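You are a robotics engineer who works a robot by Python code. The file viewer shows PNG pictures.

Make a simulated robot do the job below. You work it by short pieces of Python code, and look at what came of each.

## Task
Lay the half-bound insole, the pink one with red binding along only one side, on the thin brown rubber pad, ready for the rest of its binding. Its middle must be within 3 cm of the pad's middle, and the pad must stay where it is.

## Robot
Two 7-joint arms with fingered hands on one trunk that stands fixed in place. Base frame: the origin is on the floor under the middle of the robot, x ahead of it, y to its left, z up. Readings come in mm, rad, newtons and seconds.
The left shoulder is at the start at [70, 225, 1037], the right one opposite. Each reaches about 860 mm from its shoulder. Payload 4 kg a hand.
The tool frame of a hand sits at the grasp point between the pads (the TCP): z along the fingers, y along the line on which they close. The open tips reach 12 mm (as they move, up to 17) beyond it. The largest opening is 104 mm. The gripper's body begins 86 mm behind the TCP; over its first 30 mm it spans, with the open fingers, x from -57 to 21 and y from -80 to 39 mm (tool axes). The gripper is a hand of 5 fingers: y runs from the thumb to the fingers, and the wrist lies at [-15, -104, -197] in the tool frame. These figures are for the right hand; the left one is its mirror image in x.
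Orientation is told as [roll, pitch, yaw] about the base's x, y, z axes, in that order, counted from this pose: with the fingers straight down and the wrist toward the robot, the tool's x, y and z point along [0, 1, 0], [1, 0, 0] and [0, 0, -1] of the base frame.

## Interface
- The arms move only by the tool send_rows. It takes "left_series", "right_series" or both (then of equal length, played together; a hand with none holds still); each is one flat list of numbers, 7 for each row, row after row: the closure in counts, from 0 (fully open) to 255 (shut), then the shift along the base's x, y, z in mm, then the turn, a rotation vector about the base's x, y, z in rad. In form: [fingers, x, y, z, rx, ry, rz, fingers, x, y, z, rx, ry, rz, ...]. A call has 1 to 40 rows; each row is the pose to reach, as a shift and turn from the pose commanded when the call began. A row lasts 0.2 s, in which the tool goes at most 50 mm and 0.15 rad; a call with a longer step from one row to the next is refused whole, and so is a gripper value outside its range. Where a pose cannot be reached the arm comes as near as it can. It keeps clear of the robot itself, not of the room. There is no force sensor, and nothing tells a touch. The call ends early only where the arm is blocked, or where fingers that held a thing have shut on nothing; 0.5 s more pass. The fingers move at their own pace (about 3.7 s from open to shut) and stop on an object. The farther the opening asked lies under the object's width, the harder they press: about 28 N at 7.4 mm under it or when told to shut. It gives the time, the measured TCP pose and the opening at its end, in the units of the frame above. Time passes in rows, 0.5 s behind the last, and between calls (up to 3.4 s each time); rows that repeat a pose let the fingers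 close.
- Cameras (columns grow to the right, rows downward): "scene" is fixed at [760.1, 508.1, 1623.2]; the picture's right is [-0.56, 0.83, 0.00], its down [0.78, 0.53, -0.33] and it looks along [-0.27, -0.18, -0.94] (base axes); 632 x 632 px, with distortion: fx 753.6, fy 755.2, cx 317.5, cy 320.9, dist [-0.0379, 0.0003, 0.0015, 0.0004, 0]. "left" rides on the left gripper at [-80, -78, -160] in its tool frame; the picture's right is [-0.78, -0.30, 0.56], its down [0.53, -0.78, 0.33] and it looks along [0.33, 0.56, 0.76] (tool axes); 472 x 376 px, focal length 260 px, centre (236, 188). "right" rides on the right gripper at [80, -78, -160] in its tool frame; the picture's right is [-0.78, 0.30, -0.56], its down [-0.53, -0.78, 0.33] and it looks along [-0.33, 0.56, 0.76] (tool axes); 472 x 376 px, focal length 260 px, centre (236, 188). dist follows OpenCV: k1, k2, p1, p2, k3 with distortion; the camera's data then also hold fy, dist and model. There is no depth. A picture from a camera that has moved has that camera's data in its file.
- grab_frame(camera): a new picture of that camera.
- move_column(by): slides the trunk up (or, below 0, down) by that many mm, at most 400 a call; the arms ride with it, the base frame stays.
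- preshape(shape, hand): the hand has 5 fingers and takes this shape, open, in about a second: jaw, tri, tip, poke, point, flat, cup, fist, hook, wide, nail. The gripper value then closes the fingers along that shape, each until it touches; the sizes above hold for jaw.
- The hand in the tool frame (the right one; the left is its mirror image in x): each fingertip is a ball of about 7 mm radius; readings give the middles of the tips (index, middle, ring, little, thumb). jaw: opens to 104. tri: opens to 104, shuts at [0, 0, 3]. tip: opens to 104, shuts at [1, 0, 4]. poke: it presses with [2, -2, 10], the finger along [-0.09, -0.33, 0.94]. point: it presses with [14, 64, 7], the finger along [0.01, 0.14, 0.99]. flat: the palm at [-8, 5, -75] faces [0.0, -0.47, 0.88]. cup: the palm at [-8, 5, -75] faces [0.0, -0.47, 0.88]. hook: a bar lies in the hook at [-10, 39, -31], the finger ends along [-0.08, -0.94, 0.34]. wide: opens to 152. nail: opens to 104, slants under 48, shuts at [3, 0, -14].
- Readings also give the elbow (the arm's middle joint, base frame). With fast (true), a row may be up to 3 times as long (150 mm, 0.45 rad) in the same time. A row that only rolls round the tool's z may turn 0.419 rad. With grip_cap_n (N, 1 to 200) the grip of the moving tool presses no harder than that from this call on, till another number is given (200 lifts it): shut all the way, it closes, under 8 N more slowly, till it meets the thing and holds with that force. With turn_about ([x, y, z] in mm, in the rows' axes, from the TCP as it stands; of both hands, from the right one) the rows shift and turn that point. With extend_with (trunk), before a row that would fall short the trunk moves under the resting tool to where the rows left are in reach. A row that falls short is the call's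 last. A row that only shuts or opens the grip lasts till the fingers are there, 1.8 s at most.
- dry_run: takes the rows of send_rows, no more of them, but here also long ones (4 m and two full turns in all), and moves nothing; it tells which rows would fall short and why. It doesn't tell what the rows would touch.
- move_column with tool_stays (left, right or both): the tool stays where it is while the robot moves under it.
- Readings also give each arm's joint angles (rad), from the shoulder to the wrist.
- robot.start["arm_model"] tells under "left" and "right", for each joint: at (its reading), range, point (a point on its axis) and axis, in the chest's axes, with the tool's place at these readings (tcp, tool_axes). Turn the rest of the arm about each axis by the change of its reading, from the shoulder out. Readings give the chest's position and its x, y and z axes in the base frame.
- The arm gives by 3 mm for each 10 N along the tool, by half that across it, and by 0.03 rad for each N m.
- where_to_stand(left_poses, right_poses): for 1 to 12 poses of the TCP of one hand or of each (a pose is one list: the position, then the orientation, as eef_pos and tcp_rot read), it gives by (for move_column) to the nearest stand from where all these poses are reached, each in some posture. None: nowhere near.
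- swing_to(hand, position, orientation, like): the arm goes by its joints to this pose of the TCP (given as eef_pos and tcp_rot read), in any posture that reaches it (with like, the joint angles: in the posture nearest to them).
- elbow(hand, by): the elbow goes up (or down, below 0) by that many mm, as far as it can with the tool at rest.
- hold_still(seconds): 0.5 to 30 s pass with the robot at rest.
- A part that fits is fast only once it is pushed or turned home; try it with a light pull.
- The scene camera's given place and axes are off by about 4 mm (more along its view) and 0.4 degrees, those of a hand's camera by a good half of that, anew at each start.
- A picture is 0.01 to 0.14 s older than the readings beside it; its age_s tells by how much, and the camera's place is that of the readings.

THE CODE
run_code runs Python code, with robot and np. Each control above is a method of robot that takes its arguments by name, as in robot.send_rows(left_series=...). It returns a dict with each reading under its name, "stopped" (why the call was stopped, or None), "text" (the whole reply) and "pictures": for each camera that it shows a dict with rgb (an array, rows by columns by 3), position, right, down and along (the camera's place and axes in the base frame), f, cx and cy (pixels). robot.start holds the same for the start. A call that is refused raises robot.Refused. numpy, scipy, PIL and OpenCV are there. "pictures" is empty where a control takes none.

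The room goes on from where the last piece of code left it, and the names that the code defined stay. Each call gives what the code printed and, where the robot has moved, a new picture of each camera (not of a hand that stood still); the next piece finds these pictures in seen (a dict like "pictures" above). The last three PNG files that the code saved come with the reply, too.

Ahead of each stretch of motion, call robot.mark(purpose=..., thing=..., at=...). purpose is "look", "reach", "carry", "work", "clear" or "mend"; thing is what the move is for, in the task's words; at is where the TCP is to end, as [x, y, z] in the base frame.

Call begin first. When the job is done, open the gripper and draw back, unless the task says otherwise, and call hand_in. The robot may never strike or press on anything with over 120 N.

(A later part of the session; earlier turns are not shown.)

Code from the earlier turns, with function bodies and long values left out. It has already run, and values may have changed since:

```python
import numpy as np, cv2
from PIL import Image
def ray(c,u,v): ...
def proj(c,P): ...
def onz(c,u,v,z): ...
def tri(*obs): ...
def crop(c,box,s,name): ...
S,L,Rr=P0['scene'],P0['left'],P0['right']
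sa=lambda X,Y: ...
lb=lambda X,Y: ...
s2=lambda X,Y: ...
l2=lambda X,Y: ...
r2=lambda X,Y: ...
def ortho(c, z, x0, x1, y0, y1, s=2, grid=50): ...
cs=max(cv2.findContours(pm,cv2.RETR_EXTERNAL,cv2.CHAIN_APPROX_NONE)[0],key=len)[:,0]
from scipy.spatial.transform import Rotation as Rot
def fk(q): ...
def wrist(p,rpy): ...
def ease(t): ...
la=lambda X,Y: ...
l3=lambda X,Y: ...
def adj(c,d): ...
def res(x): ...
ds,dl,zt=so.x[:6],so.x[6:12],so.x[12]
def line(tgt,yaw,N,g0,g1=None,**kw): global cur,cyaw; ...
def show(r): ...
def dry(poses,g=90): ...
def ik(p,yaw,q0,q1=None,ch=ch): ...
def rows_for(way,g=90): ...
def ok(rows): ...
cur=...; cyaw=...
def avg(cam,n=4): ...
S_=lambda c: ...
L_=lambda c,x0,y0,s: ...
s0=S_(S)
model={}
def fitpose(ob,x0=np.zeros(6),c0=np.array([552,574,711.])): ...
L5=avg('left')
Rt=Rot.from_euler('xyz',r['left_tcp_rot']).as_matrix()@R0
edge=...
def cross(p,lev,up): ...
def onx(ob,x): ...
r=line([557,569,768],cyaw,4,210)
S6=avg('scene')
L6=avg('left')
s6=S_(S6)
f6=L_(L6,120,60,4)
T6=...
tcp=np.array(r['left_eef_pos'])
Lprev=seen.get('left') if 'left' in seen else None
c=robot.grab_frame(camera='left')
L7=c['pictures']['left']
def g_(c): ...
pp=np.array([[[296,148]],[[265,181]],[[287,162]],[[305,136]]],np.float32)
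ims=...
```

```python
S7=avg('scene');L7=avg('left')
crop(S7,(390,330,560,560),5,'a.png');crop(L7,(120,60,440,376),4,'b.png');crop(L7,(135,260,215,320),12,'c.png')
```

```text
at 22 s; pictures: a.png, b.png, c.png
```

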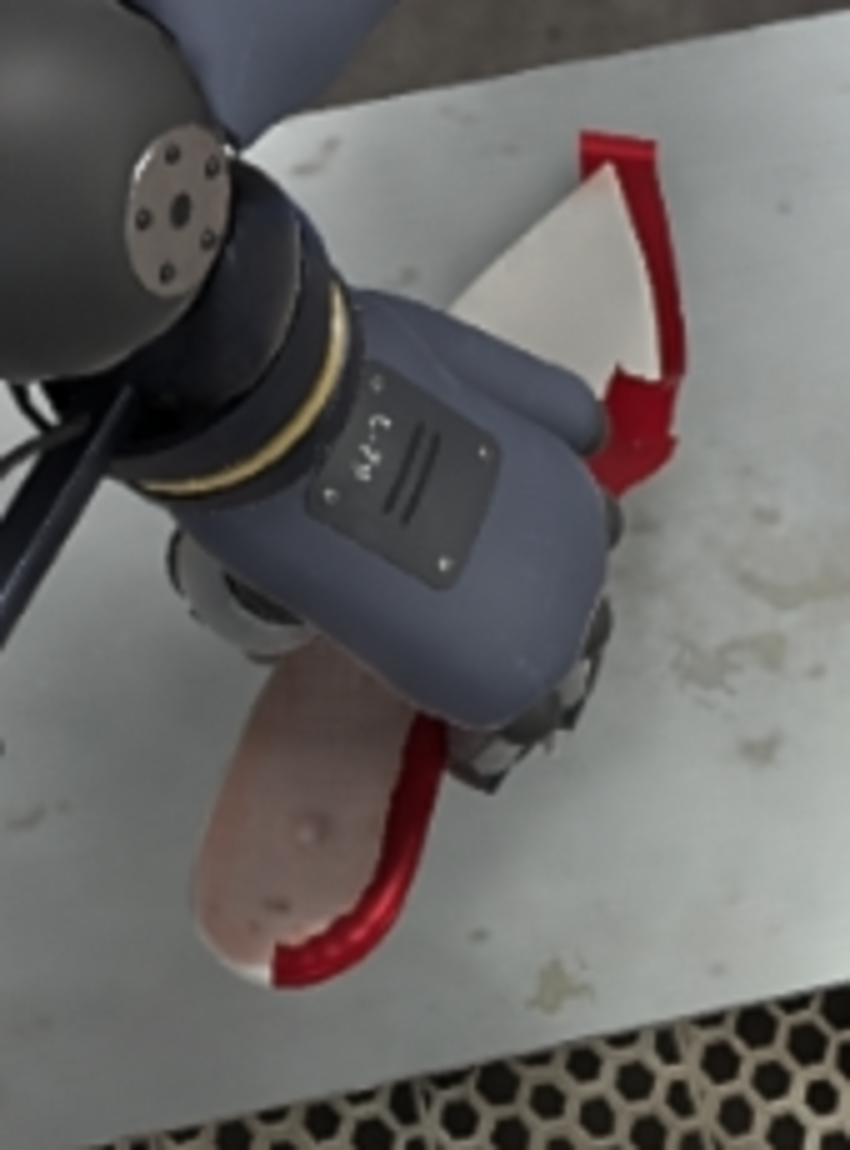

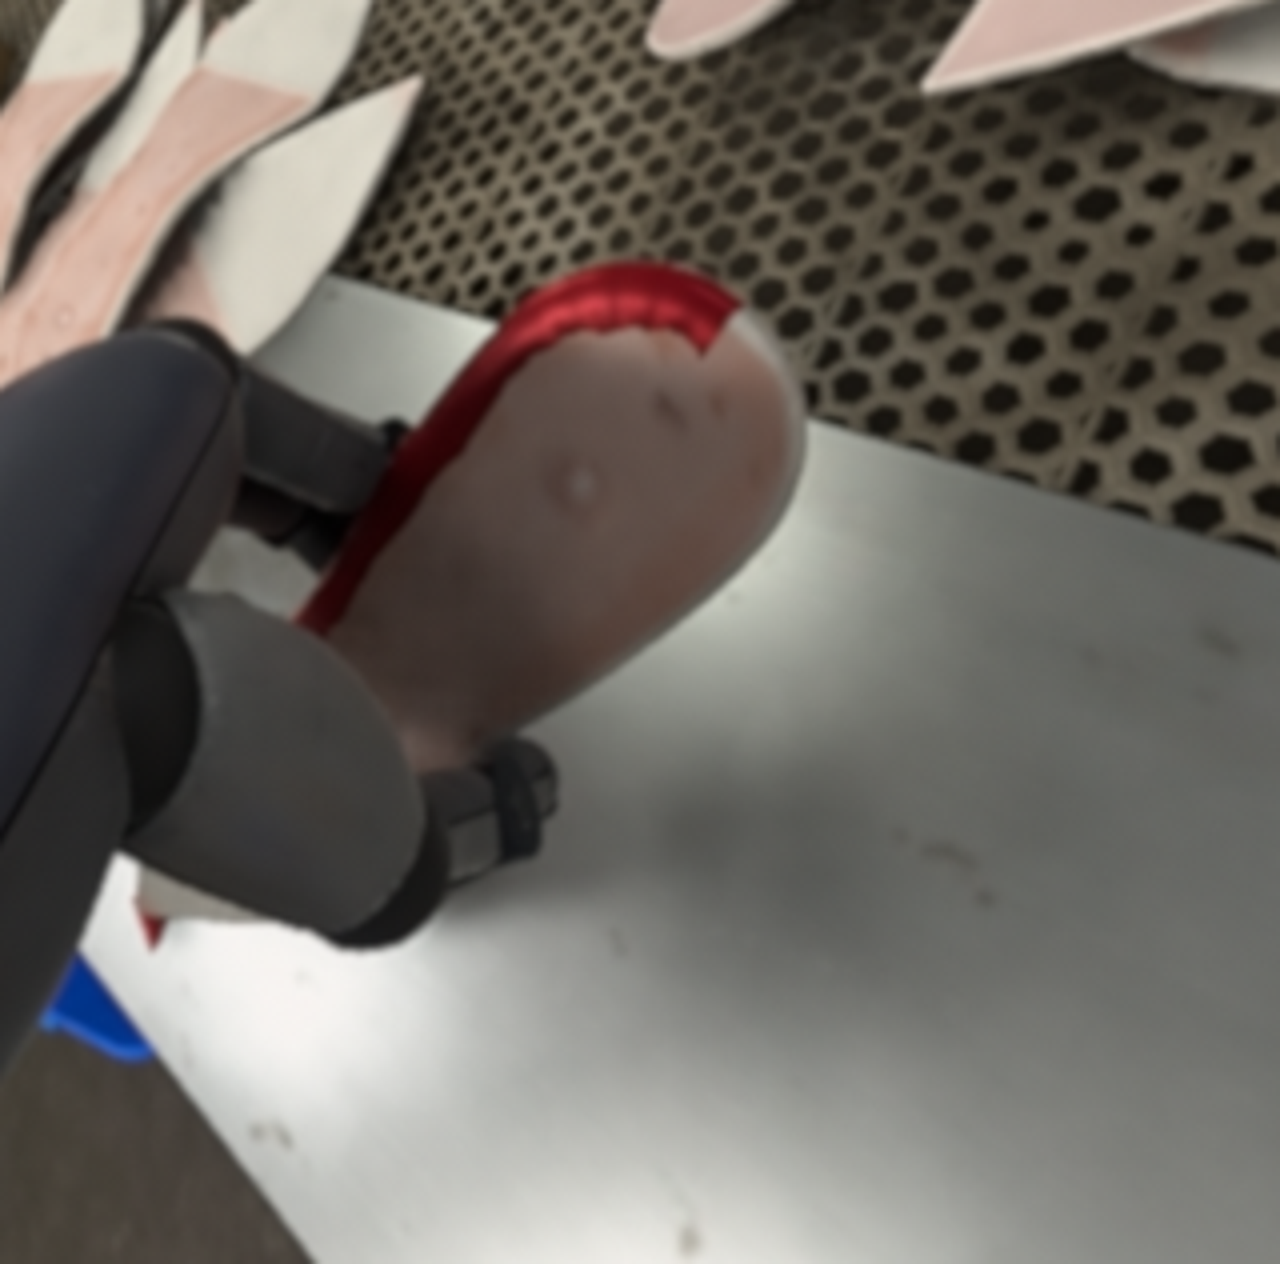

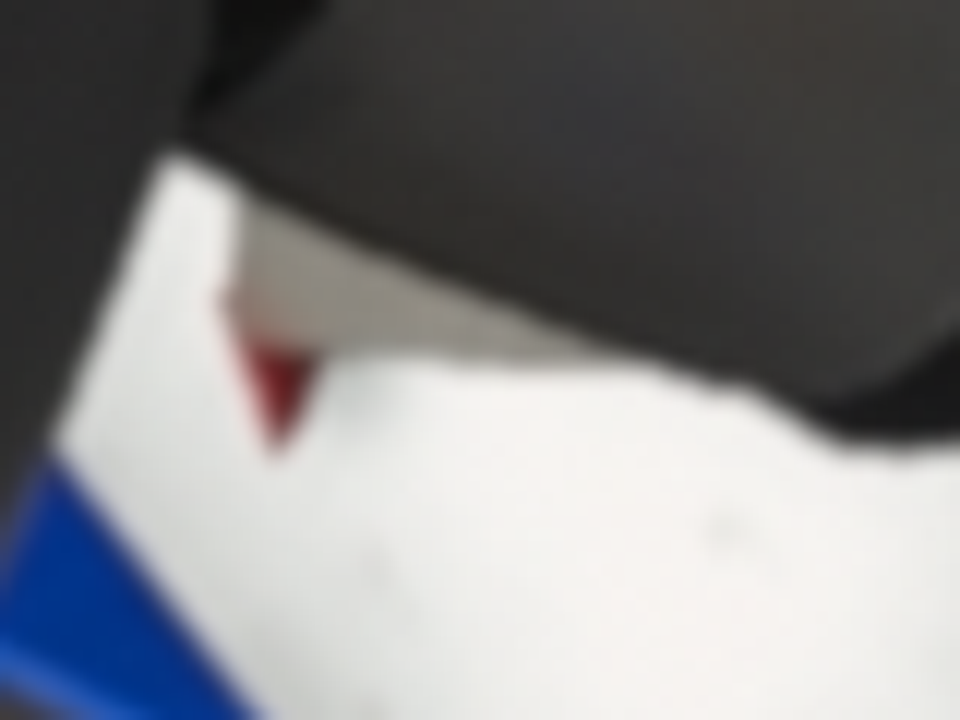

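```python
s7=S_(S7);f7=L_(L7,120,60,4);f7z=L_(L7,135,260,12)
print(tri(s7(609,161),f7z(228,335)))
T7=fitpose([('toe',s7(609,161)),('dimple',s7(310,831)),('heel tape',s7(276,945)),('heel spot',s7(277,905)),('heel end',s7(272,985)),('bump2',s7(677,436)),
('dimple',f7(579,483)),('heel tape',f7(703,355)),('heel spot',f7(669,407)),('heel end',f7(742,303)),('toe',f7z(228,335))])
print(T7(edge).round(1))
```

```text
(array([398.88840519, 566.6540885 , 714.12689156]), [0.6, 0.6])
shift [-2.7  0.9 70.9] rpy [ 37.7 -20.   -3.7] rms 0.8
[[398.8 568.1 712.7]
 [423.  559.  710.1]
 [453.8 550.2 711.8]
 [483.5 544.7 717.1]
 [502.  545.2 725.1]
 [526.2 552.4 747.7]
 [556.9 559.4 770. ]
 [599.  563.3 783.9]
 [627.  568.9 795.9]
 [634.4 584.9 810.4]
 [605.8 603.7 816.2]
 [542.9 593.2 791.1]
 [482.9 599.5 760.5]
 [449.3 598.7 747.3]
 [422.8 585.8 730.1]]
at 22 s; pictures: none, as the robot has not moved
```

```python
Sa=adj(S,ds)
pad=np.array([onz(Sa,u+.5,v+.5,703)[:2] for u,v in cs],np.float32)
def stats(c):
    M=cv2.moments(c);return np.array([M['m10']/M['m00'],M['m01']/M['m00']]),np.degrees(.5*np.arctan2(2*M['mu11'],M['mu20']-M['mu02'])),cv2.minAreaRect(c)
print(stats(pad))
op=[(582,101),(470,170),(380,245),(315,305),(272,390),(263,450),(264,560),(240,660),(180,780),(130,885),(116,950),(135,1015),(188,1052),(250,1057),(305,1025),(355,920),(400,770),(440,660),(490,600),(535,520),(570,420),(597,330),(595,200)]
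ins=np.array([onz(*s0(X,Y),707)[:2] for X,Y in op],np.float32)
print(stats(ins))
def boxmid(c,ang):
    a=np.array([np.cos(ang),np.sin(ang)]);b=np.array([-a[1],a[0]]);u=c@a;v=c@b
    return a*(u.max()+u.min())/2+b*(v.max()+v.min())/2
pc,pa,_=stats(pad);ic,ia,_=stats(ins)
pb=boxmid(pad,np.radians(pa));ib=boxmid(ins,np.radians(ia));print(pb,ib)
dyaw=np.radians(pa-ia);R2=Rot.from_euler('z',dyaw).as_matrix()[:2,:2]
Pn=(pc+pb)/2+R2@(np.array([552.4,573.7])-(ic+ib)/2);print('nominal TCP',Pn,np.degrees(dyaw))
im=ortho(Sa,703,550,900,180,520,2.5,50)
q=(ins-(ic+ib)/2)@R2.T+(pc+pb)/2
cv2.polylines(im,[np.stack([(520-q[:,1])*2.5,(900-q[:,0])*2.5],1).astype(np.int32)],True,(255,0,0),2);Image.fromarray(im).save('a.png')
H=np.r_[Pn+R2@[-14,-22],778];hy=cyaw+dyaw
Cc=np.array([705,490.]);N=20;rows=[]
for i in range(1,N+1):
    s=ease(i/N);xy=(1-s)**2*cur[:2]+2*s*(1-s)*Cc+s*s*H[:2]
    z=cur[2]+16*ease(min(1,i/6))-6*ease(max(0,(i-14)/6))
    rows+=[210,*(xy-cur[:2]),z-cur[2],0,0,dyaw*s]
carry=[float(x) for x in rows]
ext=[]
for q in (np.r_[Pn+R2@[-3,-18],745],np.r_[Pn,717],np.r_[Pn,770]): ext+=[210,*(q-cur),0,0,dyaw]
print(H,robot.dry_run(left_series=carry+[float(x) for x in ext])['text'])
```

```text
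(array([734.82108378, 344.45776187]), np.float64(-46.13304432681065), ((742.8880615234375, 343.7235107421875), (109.42556762695312, 275.5091552734375), 45.09107208251953))
(array([517.32887497, 567.99707176]), np.float64(9.152373808444455), ((514.8447265625, 565.2074584960938), (258.1976318359375, 70.68997955322266), 10.67143440246582))
[741.9217499  342.40749622] [514.78308176 564.53188059]
nominal TCP [765.18092212 317.79232192] -55.2854181352551
[739.12409884 316.77155745 778.        ] every row is in reach
left fingertips at the last pose, as now bent (base frame): [[779.0, 318.0, 768.0], [767.0, 331.0, 768.0], [745.0, 332.0, 836.0], [736.0, 340.0, 841.0], [753.0, 305.0, 768.0]]
at 22 s; pictures: scene, a.png
```

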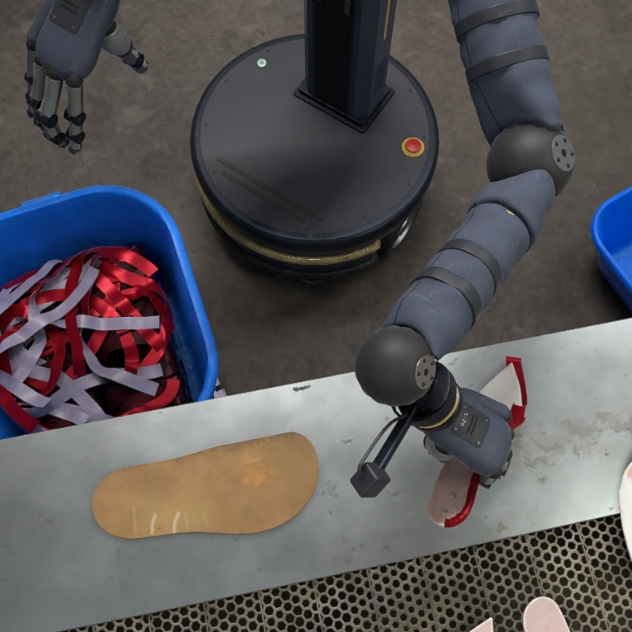

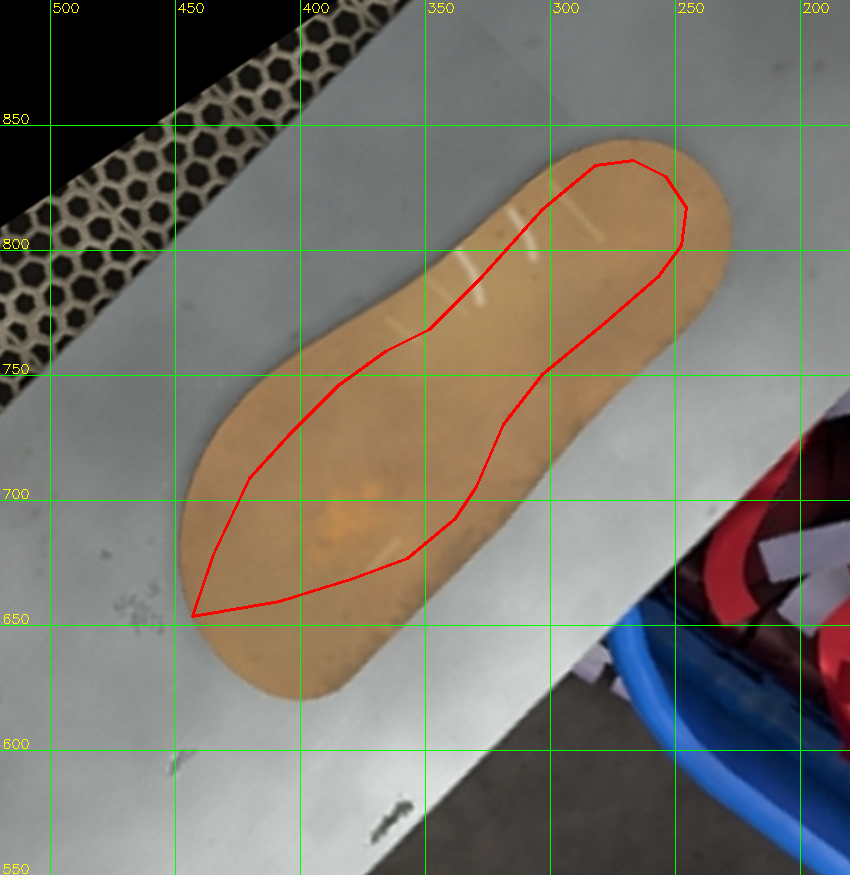

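```python
robot.mark(purpose="carry",thing="half-bound insole",at=H.round(1).tolist())
r=robot.send_rows(left_series=carry);cur=H.copy();cyaw=hy;show(r)
```

```text
stopped None
time 26.5
left_eef_pos [740.5, 315.7, 777.8]
left_tcp_rot [0.002, -0.001, 0.782]
left_opening 17.9
left_shape tri
left_fingertips [[-9.0, 16.3, 3.6], [9.1, 14.8, 3.1], [24.9, -5.5, -57.5], [37.1, -7.8, -61.6], [-0.5, -16.7, 3.3]]
left_joint angles [1.141, 0.375, -0.761, 0.941, 0.286, -1.478, 1.058]
left_elbow [360.5, 332.2, 921.2]
left joints allow a turn about the tool's z of [1.571, -0.524]
chest position [0.8, -0.1, 1036.4]
at 26 s; pictures: scene, left
```

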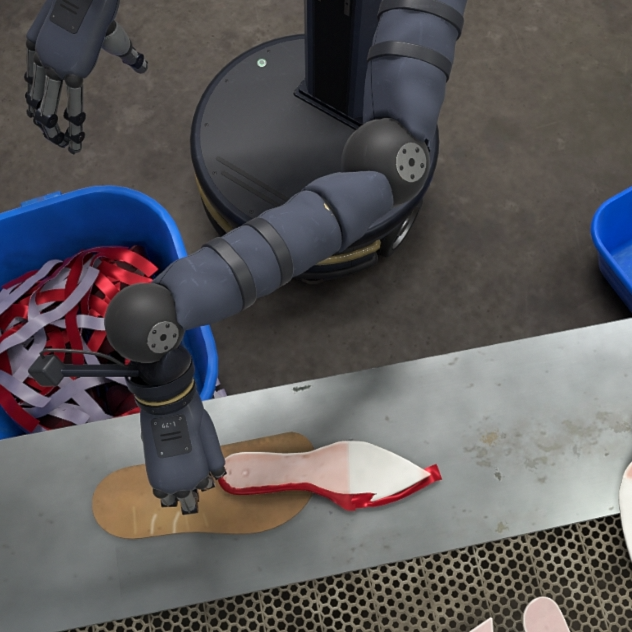

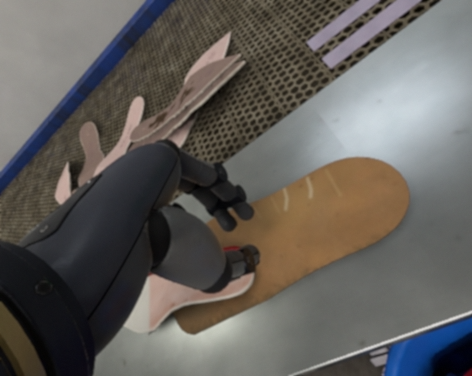

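```python
S8=avg('scene');L8=avg('left')
crop(S8,(200,410,460,540),6,'a.png');crop(L8,(100,200,300,360),6,'b.png')
Image.fromarray(np.hstack([ortho(adj(c,ds),703,500,900,200,600,2,50) for c in (S,S8)])).save('c.png')
```

```text
at 26 s; pictures: a.png, b.png, c.png
```

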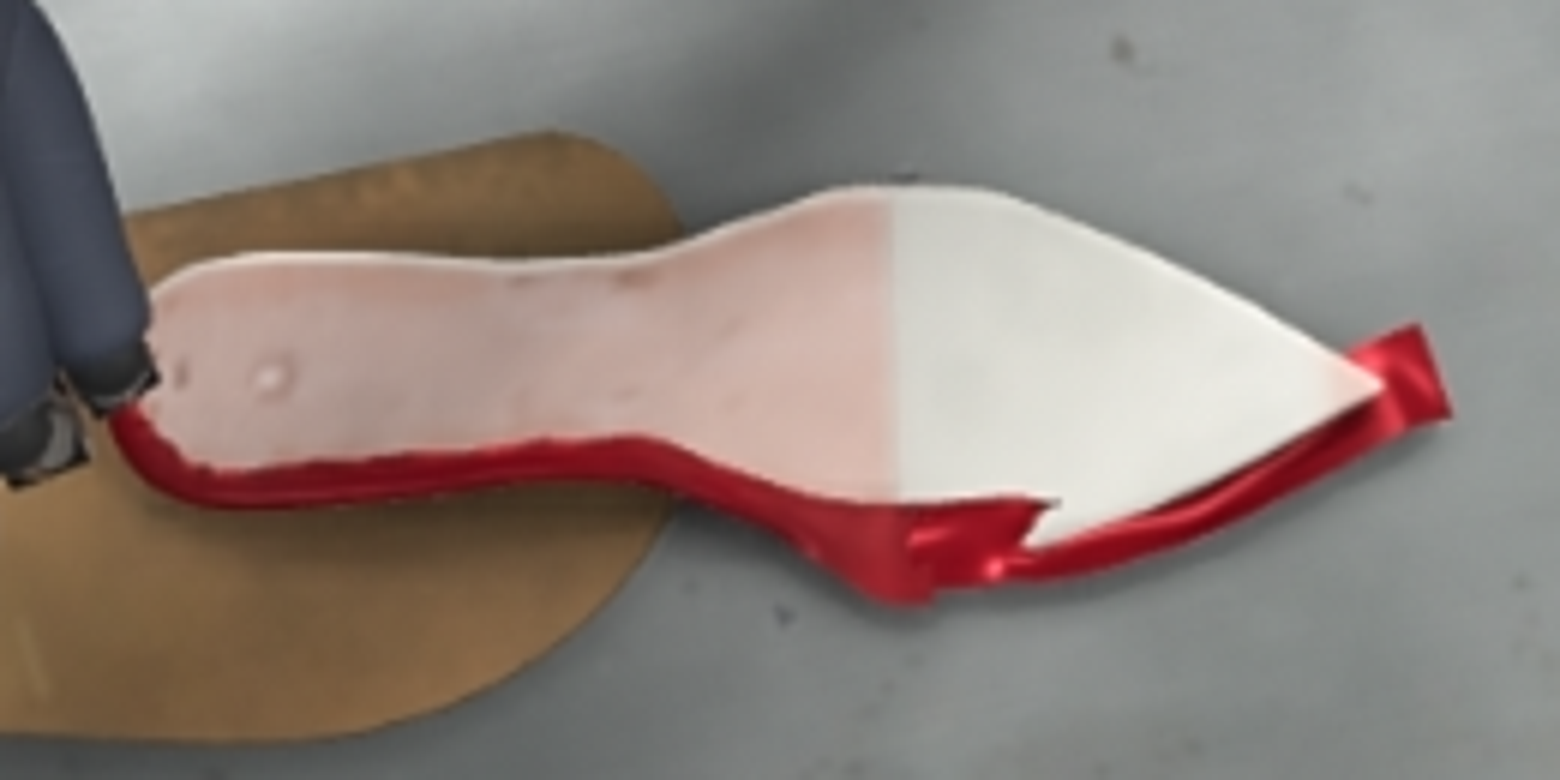

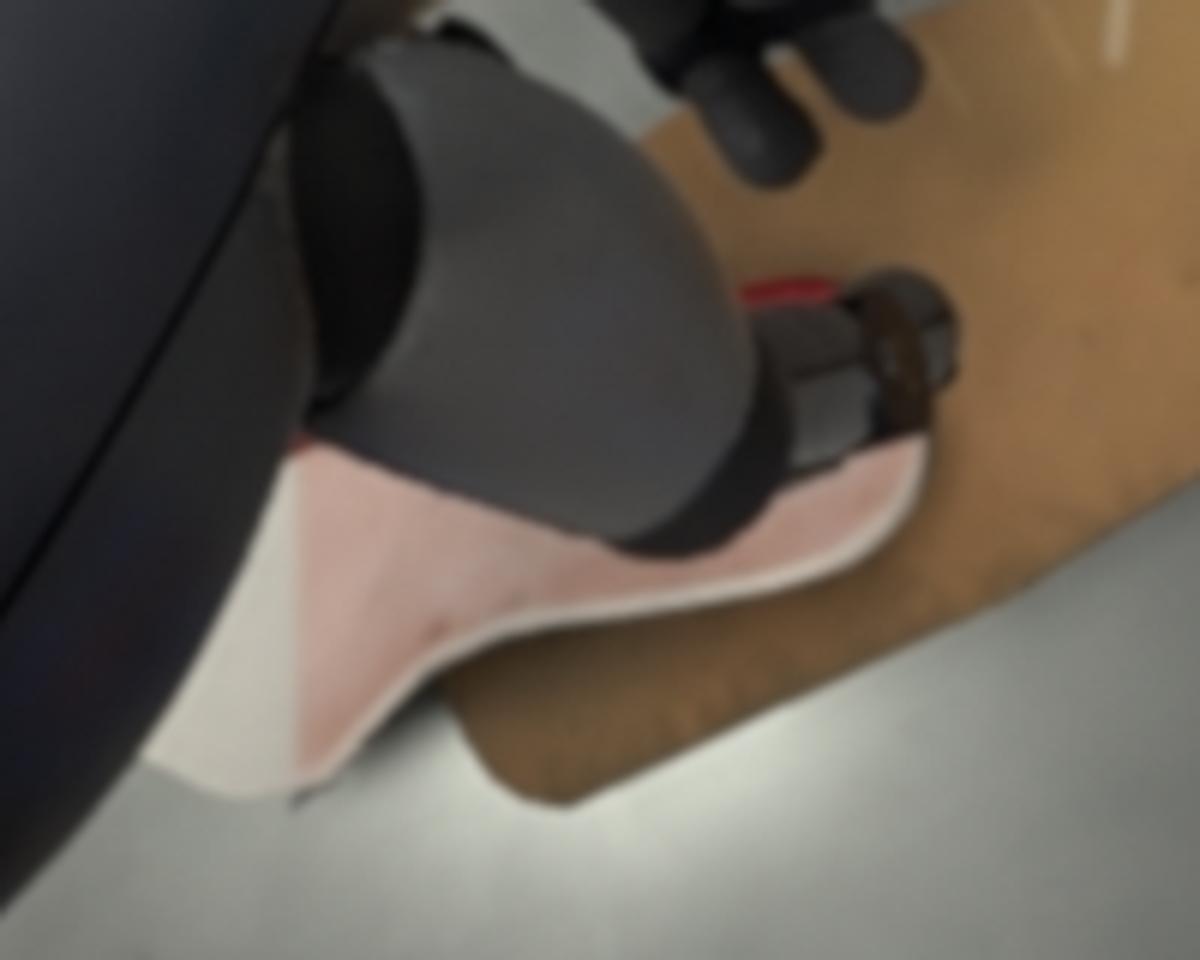

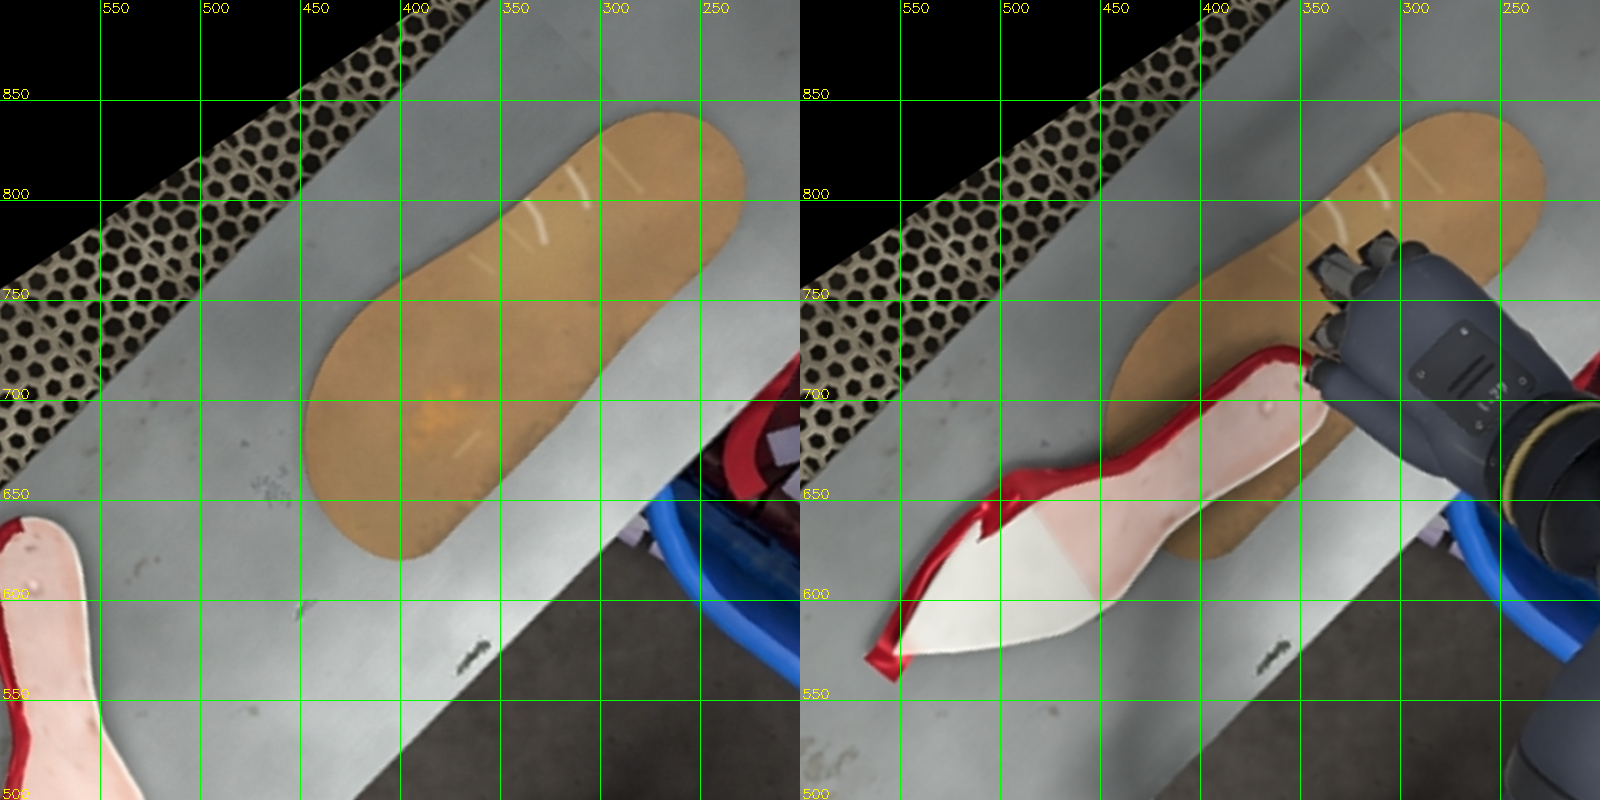

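```python
model['spot']=np.array([539.5,553.6,713.2])
s8=lambda X,Y:(adj(S8,ds),200+X/6,410+Y/6);f8=L_(L8,100,200,6)
ob8=[('toe',s8(1384,385)),('dimple',s8(272,378)),('heel spot',s8(181,373)),('seam free',s8(890,197)),('seam red',s8(893,502)),('notch',s8(645,437)),('spot',s8(625,283)),('spot2',s8(522,281)),('bump2',s8(932,602)),
('seam free',f8(297,777)),('seam red',f8(296,457)),('spot',f8(436,632)),('spot2',f8(515,601))]
T8=fitpose(ob8,np.array([110,-160,0,0,0,-1.1]))
for p in ([556,553.5,711.5],[540,593.5,711.5],[557,597,711.5],[552.4,574.3,711.5]):print(p,T8(p).round(1))
print(T8(edge).round(1)[:,2])
print(tri(s8(625,283),f8(436,632)),tri(s8(522,281),f8(515,601)),tri(s8(890,197),f8(297,777)),tri(s8(893,502),f8(296,457)))
print('pad corner',tri(s8(555,130),f8(570,808)),'stain',tri(s8(908,177),f8(298,800)))
crop(L8,(200,130,440,330),5,'a.png');crop(S8,(80,430,240,550),7,'b.png')
```

```text
shift [ 112.8 -160.2    1.4] rpy [  0.9  -1.  -64.2] rms 0.84
[556, 553.5, 711.5] [648.1 401.3 712.7]
[540, 593.5, 711.5] [677.2 433.1 713. ]
[557, 597, 711.5] [687.7 419.3 713.4]
[552.4, 574.3, 711.5] [665.3 413.6 712.9]
[708.1 704.4 701.7 700.2 700.6 706.3 710.2 706.  703.7 703.2 705.1 710.7
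 701.4 701.7 704. ]
(array([641.01537224, 415.36464821, 715.10945733]), [1.7, 1.7]) (array([653.23966816, 398.46462263, 716.34046811]), [0.7, 0.7]) (array([595.47470297, 449.36138062, 702.30965392]), [0.9, 0.9]) (array([647.05481813, 483.53015905, 704.38767402]), [0.5, 0.5])
pad corner (array([622.10559485, 384.39521559, 698.91997829]), [0.6, 0.6]) stain (array([589.76924268, 450.12032379, 698.96228903]), [0.5, 0.5])
at 26 s; pictures: a.png, b.png
```

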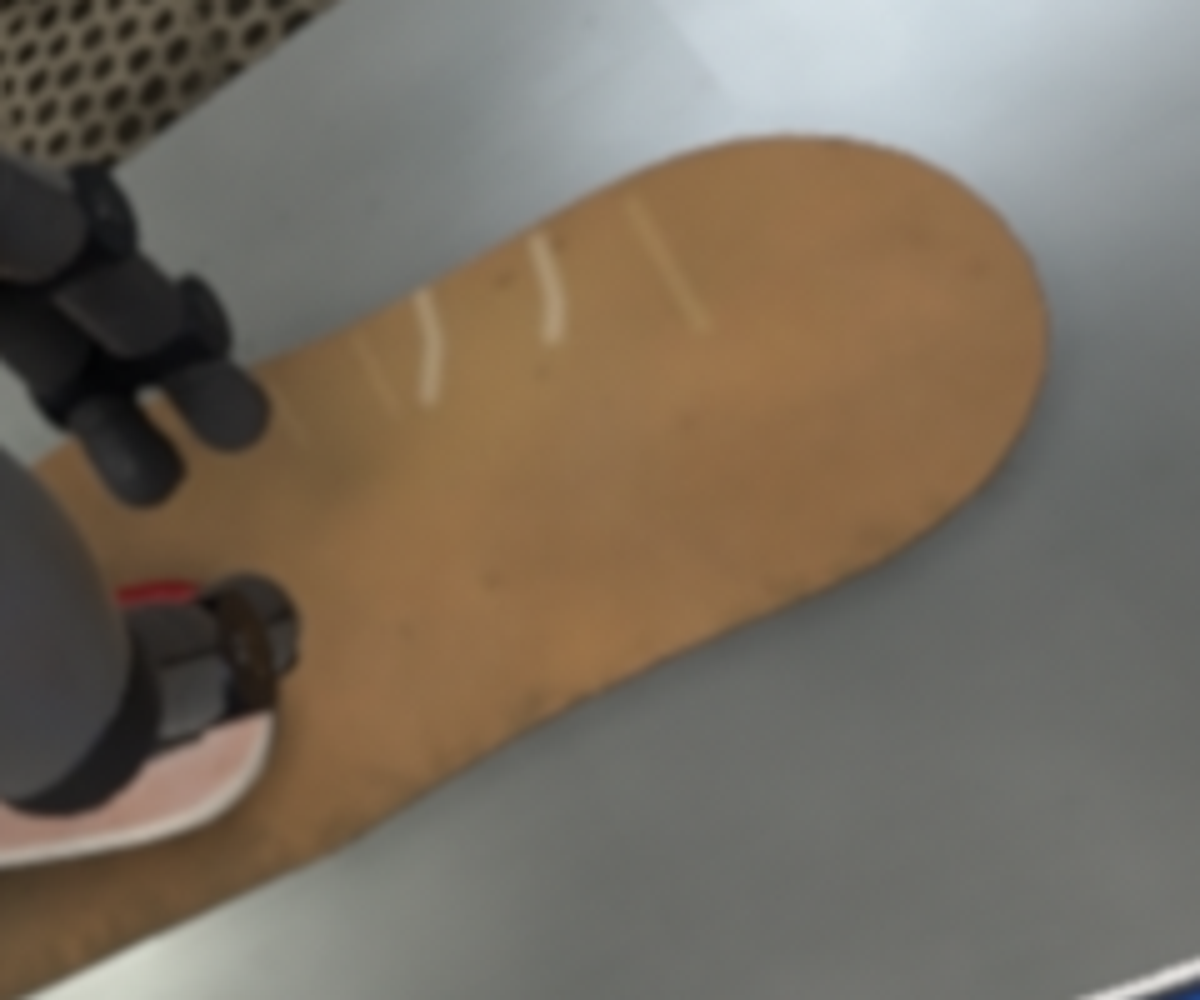

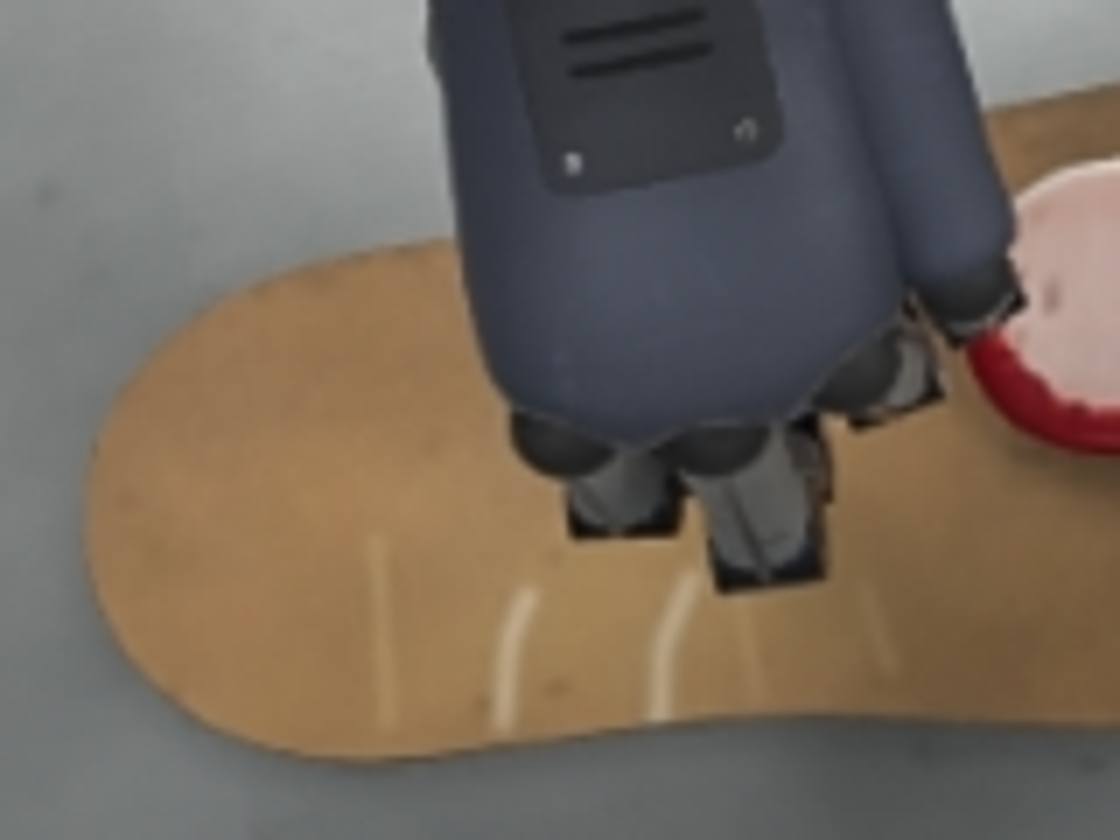

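```python
def Rh(yaw,tilt): return Rot.from_euler('z',yaw)*Rot.from_euler('y',-tilt)   # tilt>0: finger side up
curR=Rh(cyaw,0)
def play(seq,**kw):
    global cur,curR
    rows=[]
    for g,p,Rm in seq: rows+=[g,*(np.array(p)-cur),*(Rm*curR.inv()).as_rotvec()]
    rows=[float(x) for x in rows]
    t=robot.dry_run(left_series=rows)['text']
    if 'every row is in reach' not in t: print(t);return None
    r=robot.send_rows(left_series=rows,**kw);cur=np.array(seq[-1][1],float);curR=seq[-1][2];show(r);return r
G2=np.r_[T8([551,574,712])[:2],718.7];y2=np.radians(36.3);tl=0.024
zs=[777,775,772,768,763,757,751,745,738,730,723,718.7];seq=[]
for i,z in enumerate(zs,1):
    s=ease(min(1,i/9));seq.append((100,np.r_[cur[:2]+(G2-cur)[:2]*s,z],Rh(cyaw+(y2-cyaw)*s,tl*s)))
robot.mark(purpose="mend",thing="half-bound insole",at=G2.round(1).tolist())
r=play(seq);print(G2)
L9=avg('left');crop(L9,(120,60,440,376),4,'a.png')
```

```text
stopped None
time 29.4
left_eef_pos [664.4, 413.7, 718.0]
left_tcp_rot [0.001, -0.024, 0.634]
left_opening 62.6
left_shape tri
left_fingertips [[-8.8, 39.7, 3.5], [8.9, 38.4, 3.1], [25.2, -6.7, -56.1], [35.5, -8.1, -62.2], [1.4, -40.0, 3.4]]
left_joint angles [0.833, 0.73, -0.682, 1.319, 0.431, -1.325, 0.955]
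left_elbow [269.5, 436.3, 875.3]
left joints allow a turn about the tool's z of [1.745, -1.222]
chest position [-0.7, 0.1, 1036.3]
[664.36243199 414.69700072 718.7       ]
at 29 s; pictures: scene, left, a.png
```

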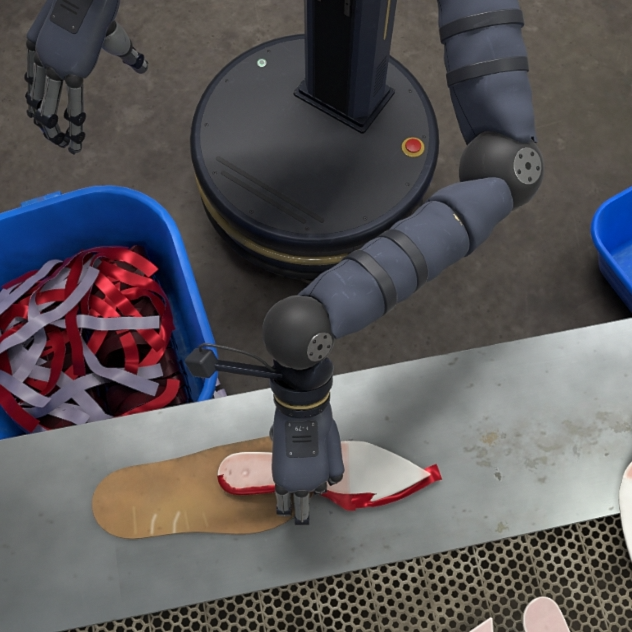

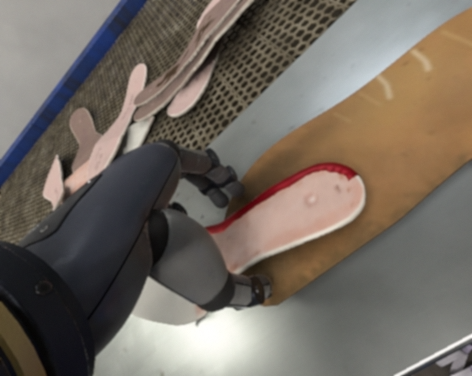

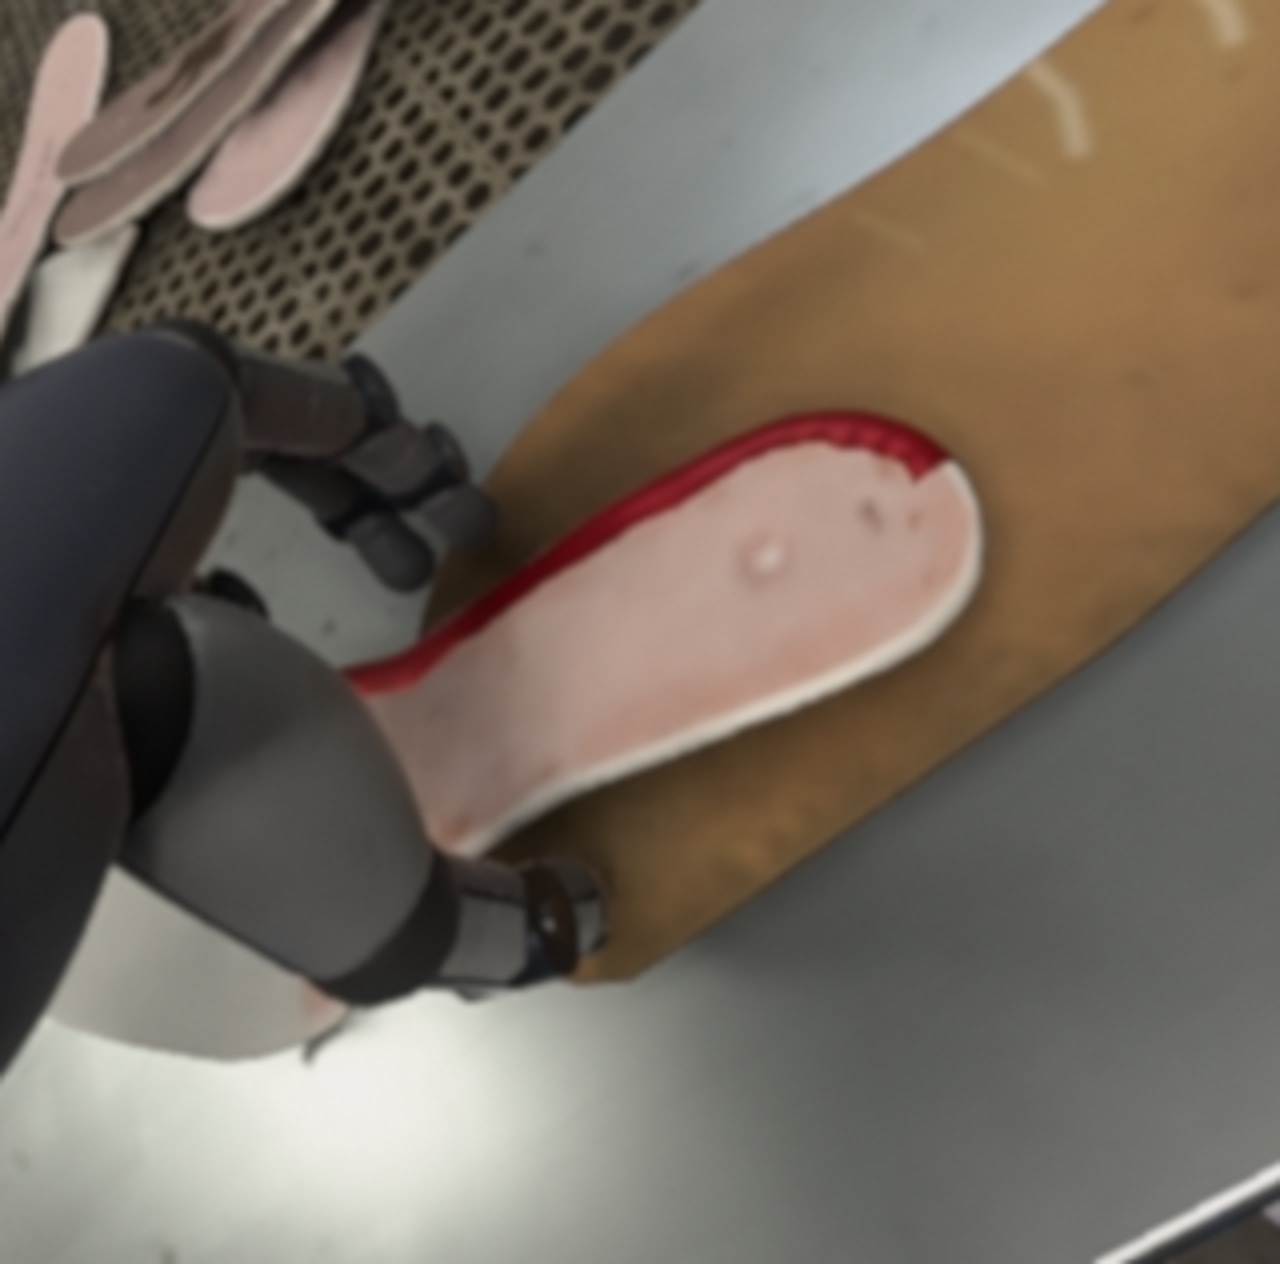

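```python
robot.mark(purpose="mend",thing="half-bound insole",at=G2.round(1).tolist())
r=robot.send_rows(left_series=[175,0,0,0,0,0,0],grip_cap_n=7);show(r)
L10=avg('left',1);S10=avg('scene',1);crop(L10,(120,60,440,376),4,'a.png');crop(S10,(200,410,460,540),6,'b.png')
```

```text
stopped None
time 30.5
left_eef_pos [664.5, 413.8, 717.6]
left_tcp_rot [0.001, -0.024, 0.634]
left_opening 41.1
left_shape tri
left_fingertips [[-7.6, 25.7, 4.6], [8.8, 28.5, 2.9], [25.1, -6.9, -59.8], [35.9, -6.7, -66.1], [0.1, -28.0, 2.3]]
left_joint angles [0.833, 0.73, -0.682, 1.318, 0.431, -1.323, 0.955]
left_elbow [269.5, 436.3, 875.3]
left joints allow a turn about the tool's z of [1.745, -1.222]
chest position [-0.7, 0.2, 1036.3]
at 30 s; pictures: scene, left, a.png, b.png
```

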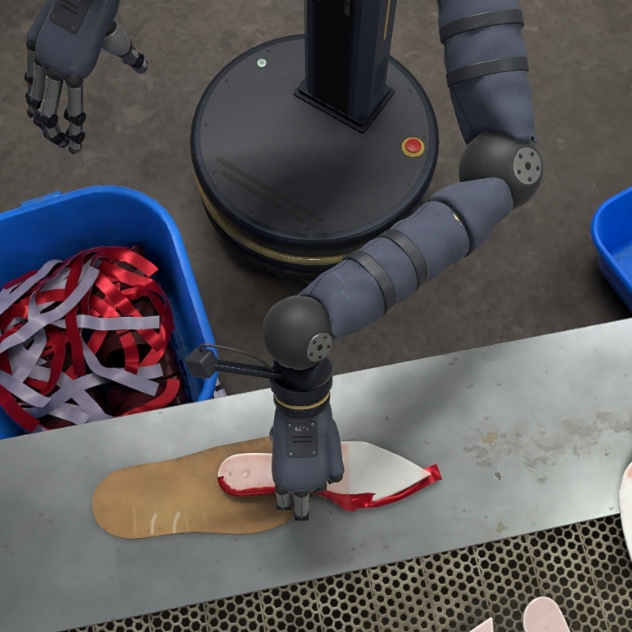

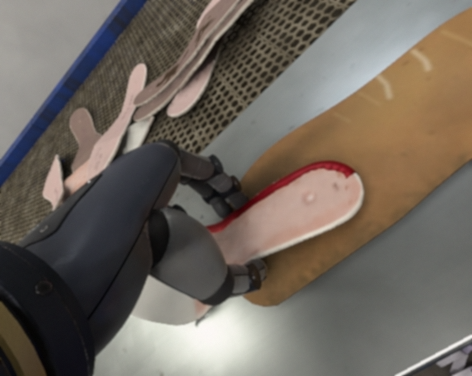

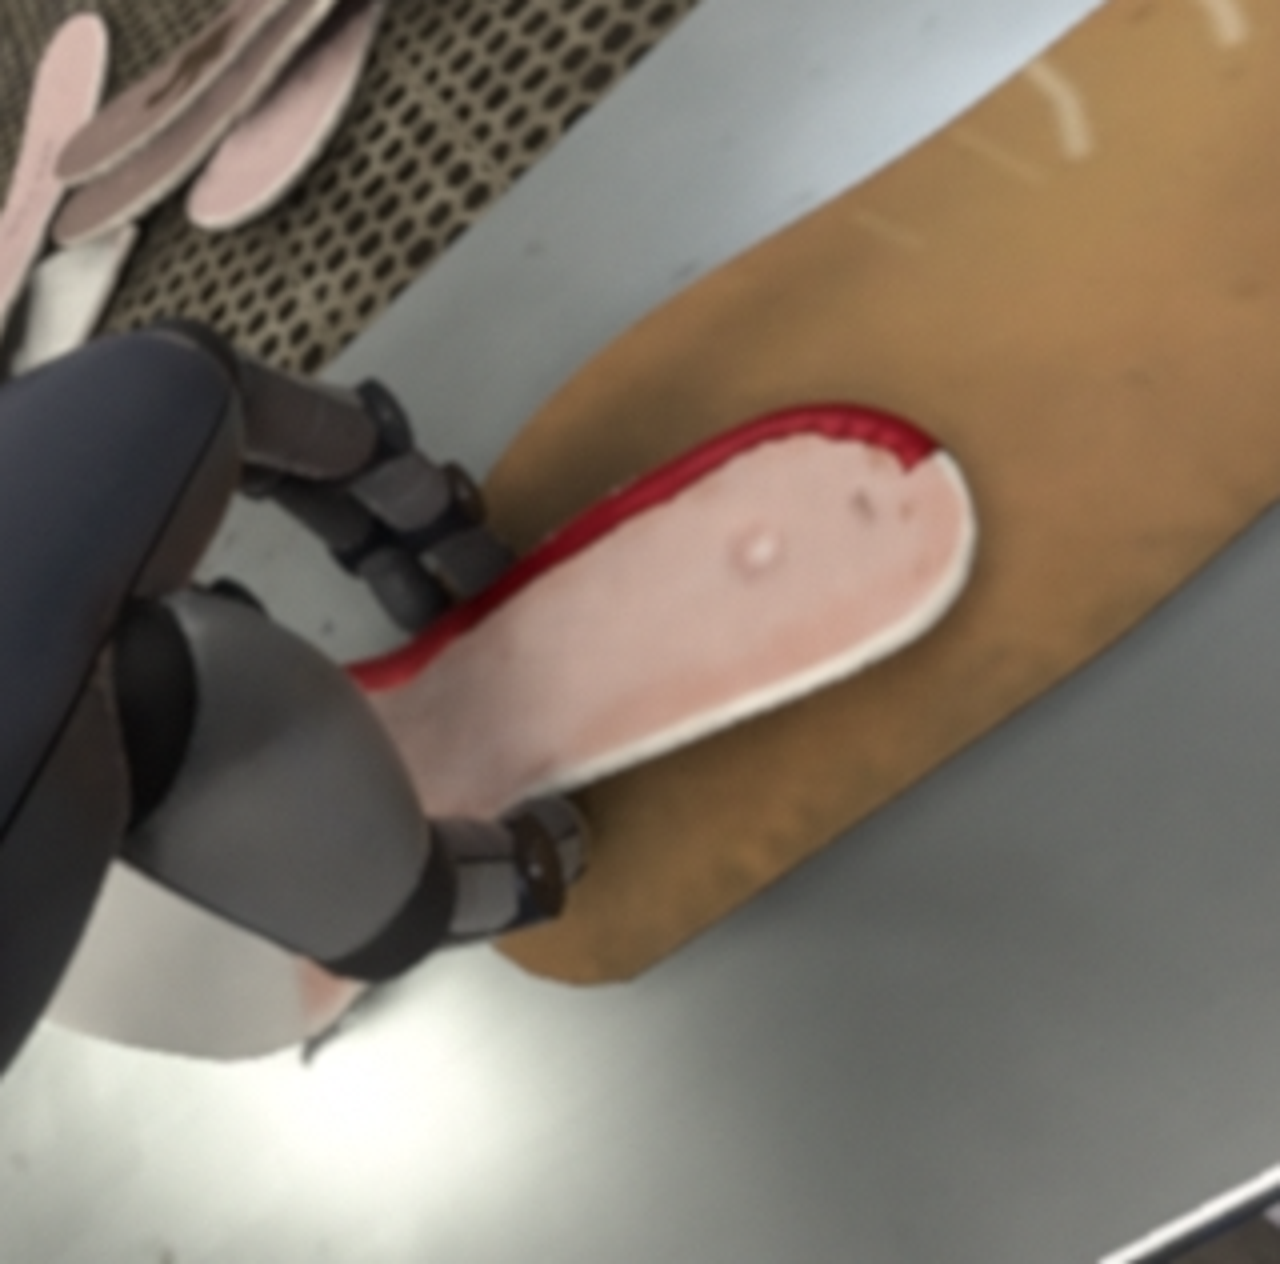

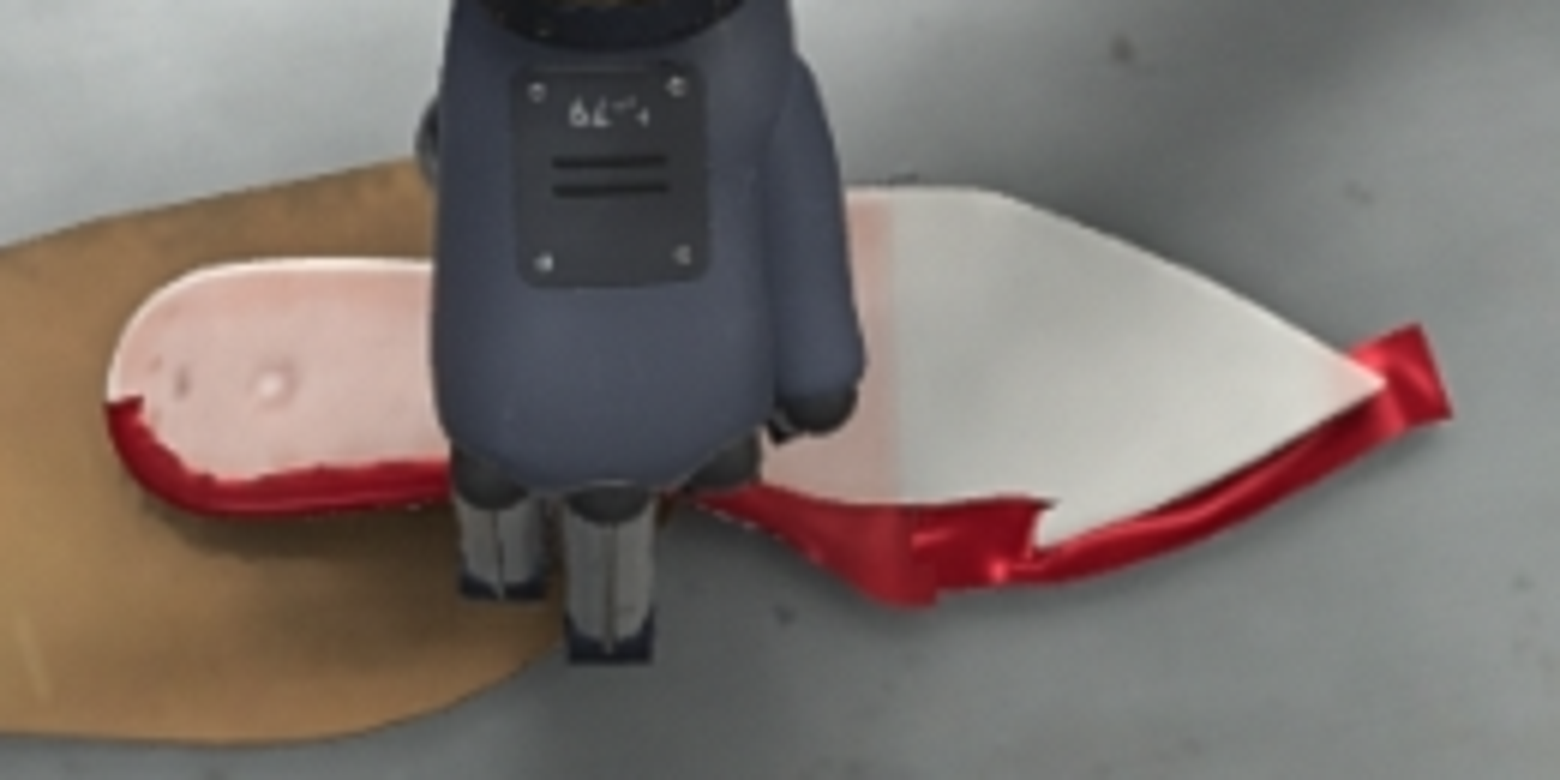

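```python
up=G2+[0,0,18]
robot.mark(purpose="carry",thing="half-bound insole",at=up.round(1).tolist())
r=play([(175,G2+[0,0,h],curR) for h in (5,12,18)])
L11=avg('left',1);S11=avg('scene',1);crop(L11,(120,60,440,376),4,'a.png');crop(S11,(200,410,460,540),6,'b.png')
```

```text
stopped None
time 31.5
left_eef_pos [663.6, 414.3, 736.4]
left_tcp_rot [0.001, -0.024, 0.634]
left_opening 40.6
left_shape tri
left_fingertips [[-9.4, 25.8, 3.5], [8.8, 26.8, 4.3], [24.8, -5.7, -64.4], [37.2, -6.7, -70.5], [0.3, -30.5, 3.2]]
left_joint angles [0.852, 0.74, -0.672, 1.344, 0.443, -1.363, 0.944]
left_elbow [269.1, 439.0, 882.6]
left joints allow a turn about the tool's z of [1.745, -1.396]
chest position [-0.8, 0.2, 1036.3]
at 32 s; pictures: scene, left, a.png, b.png
```

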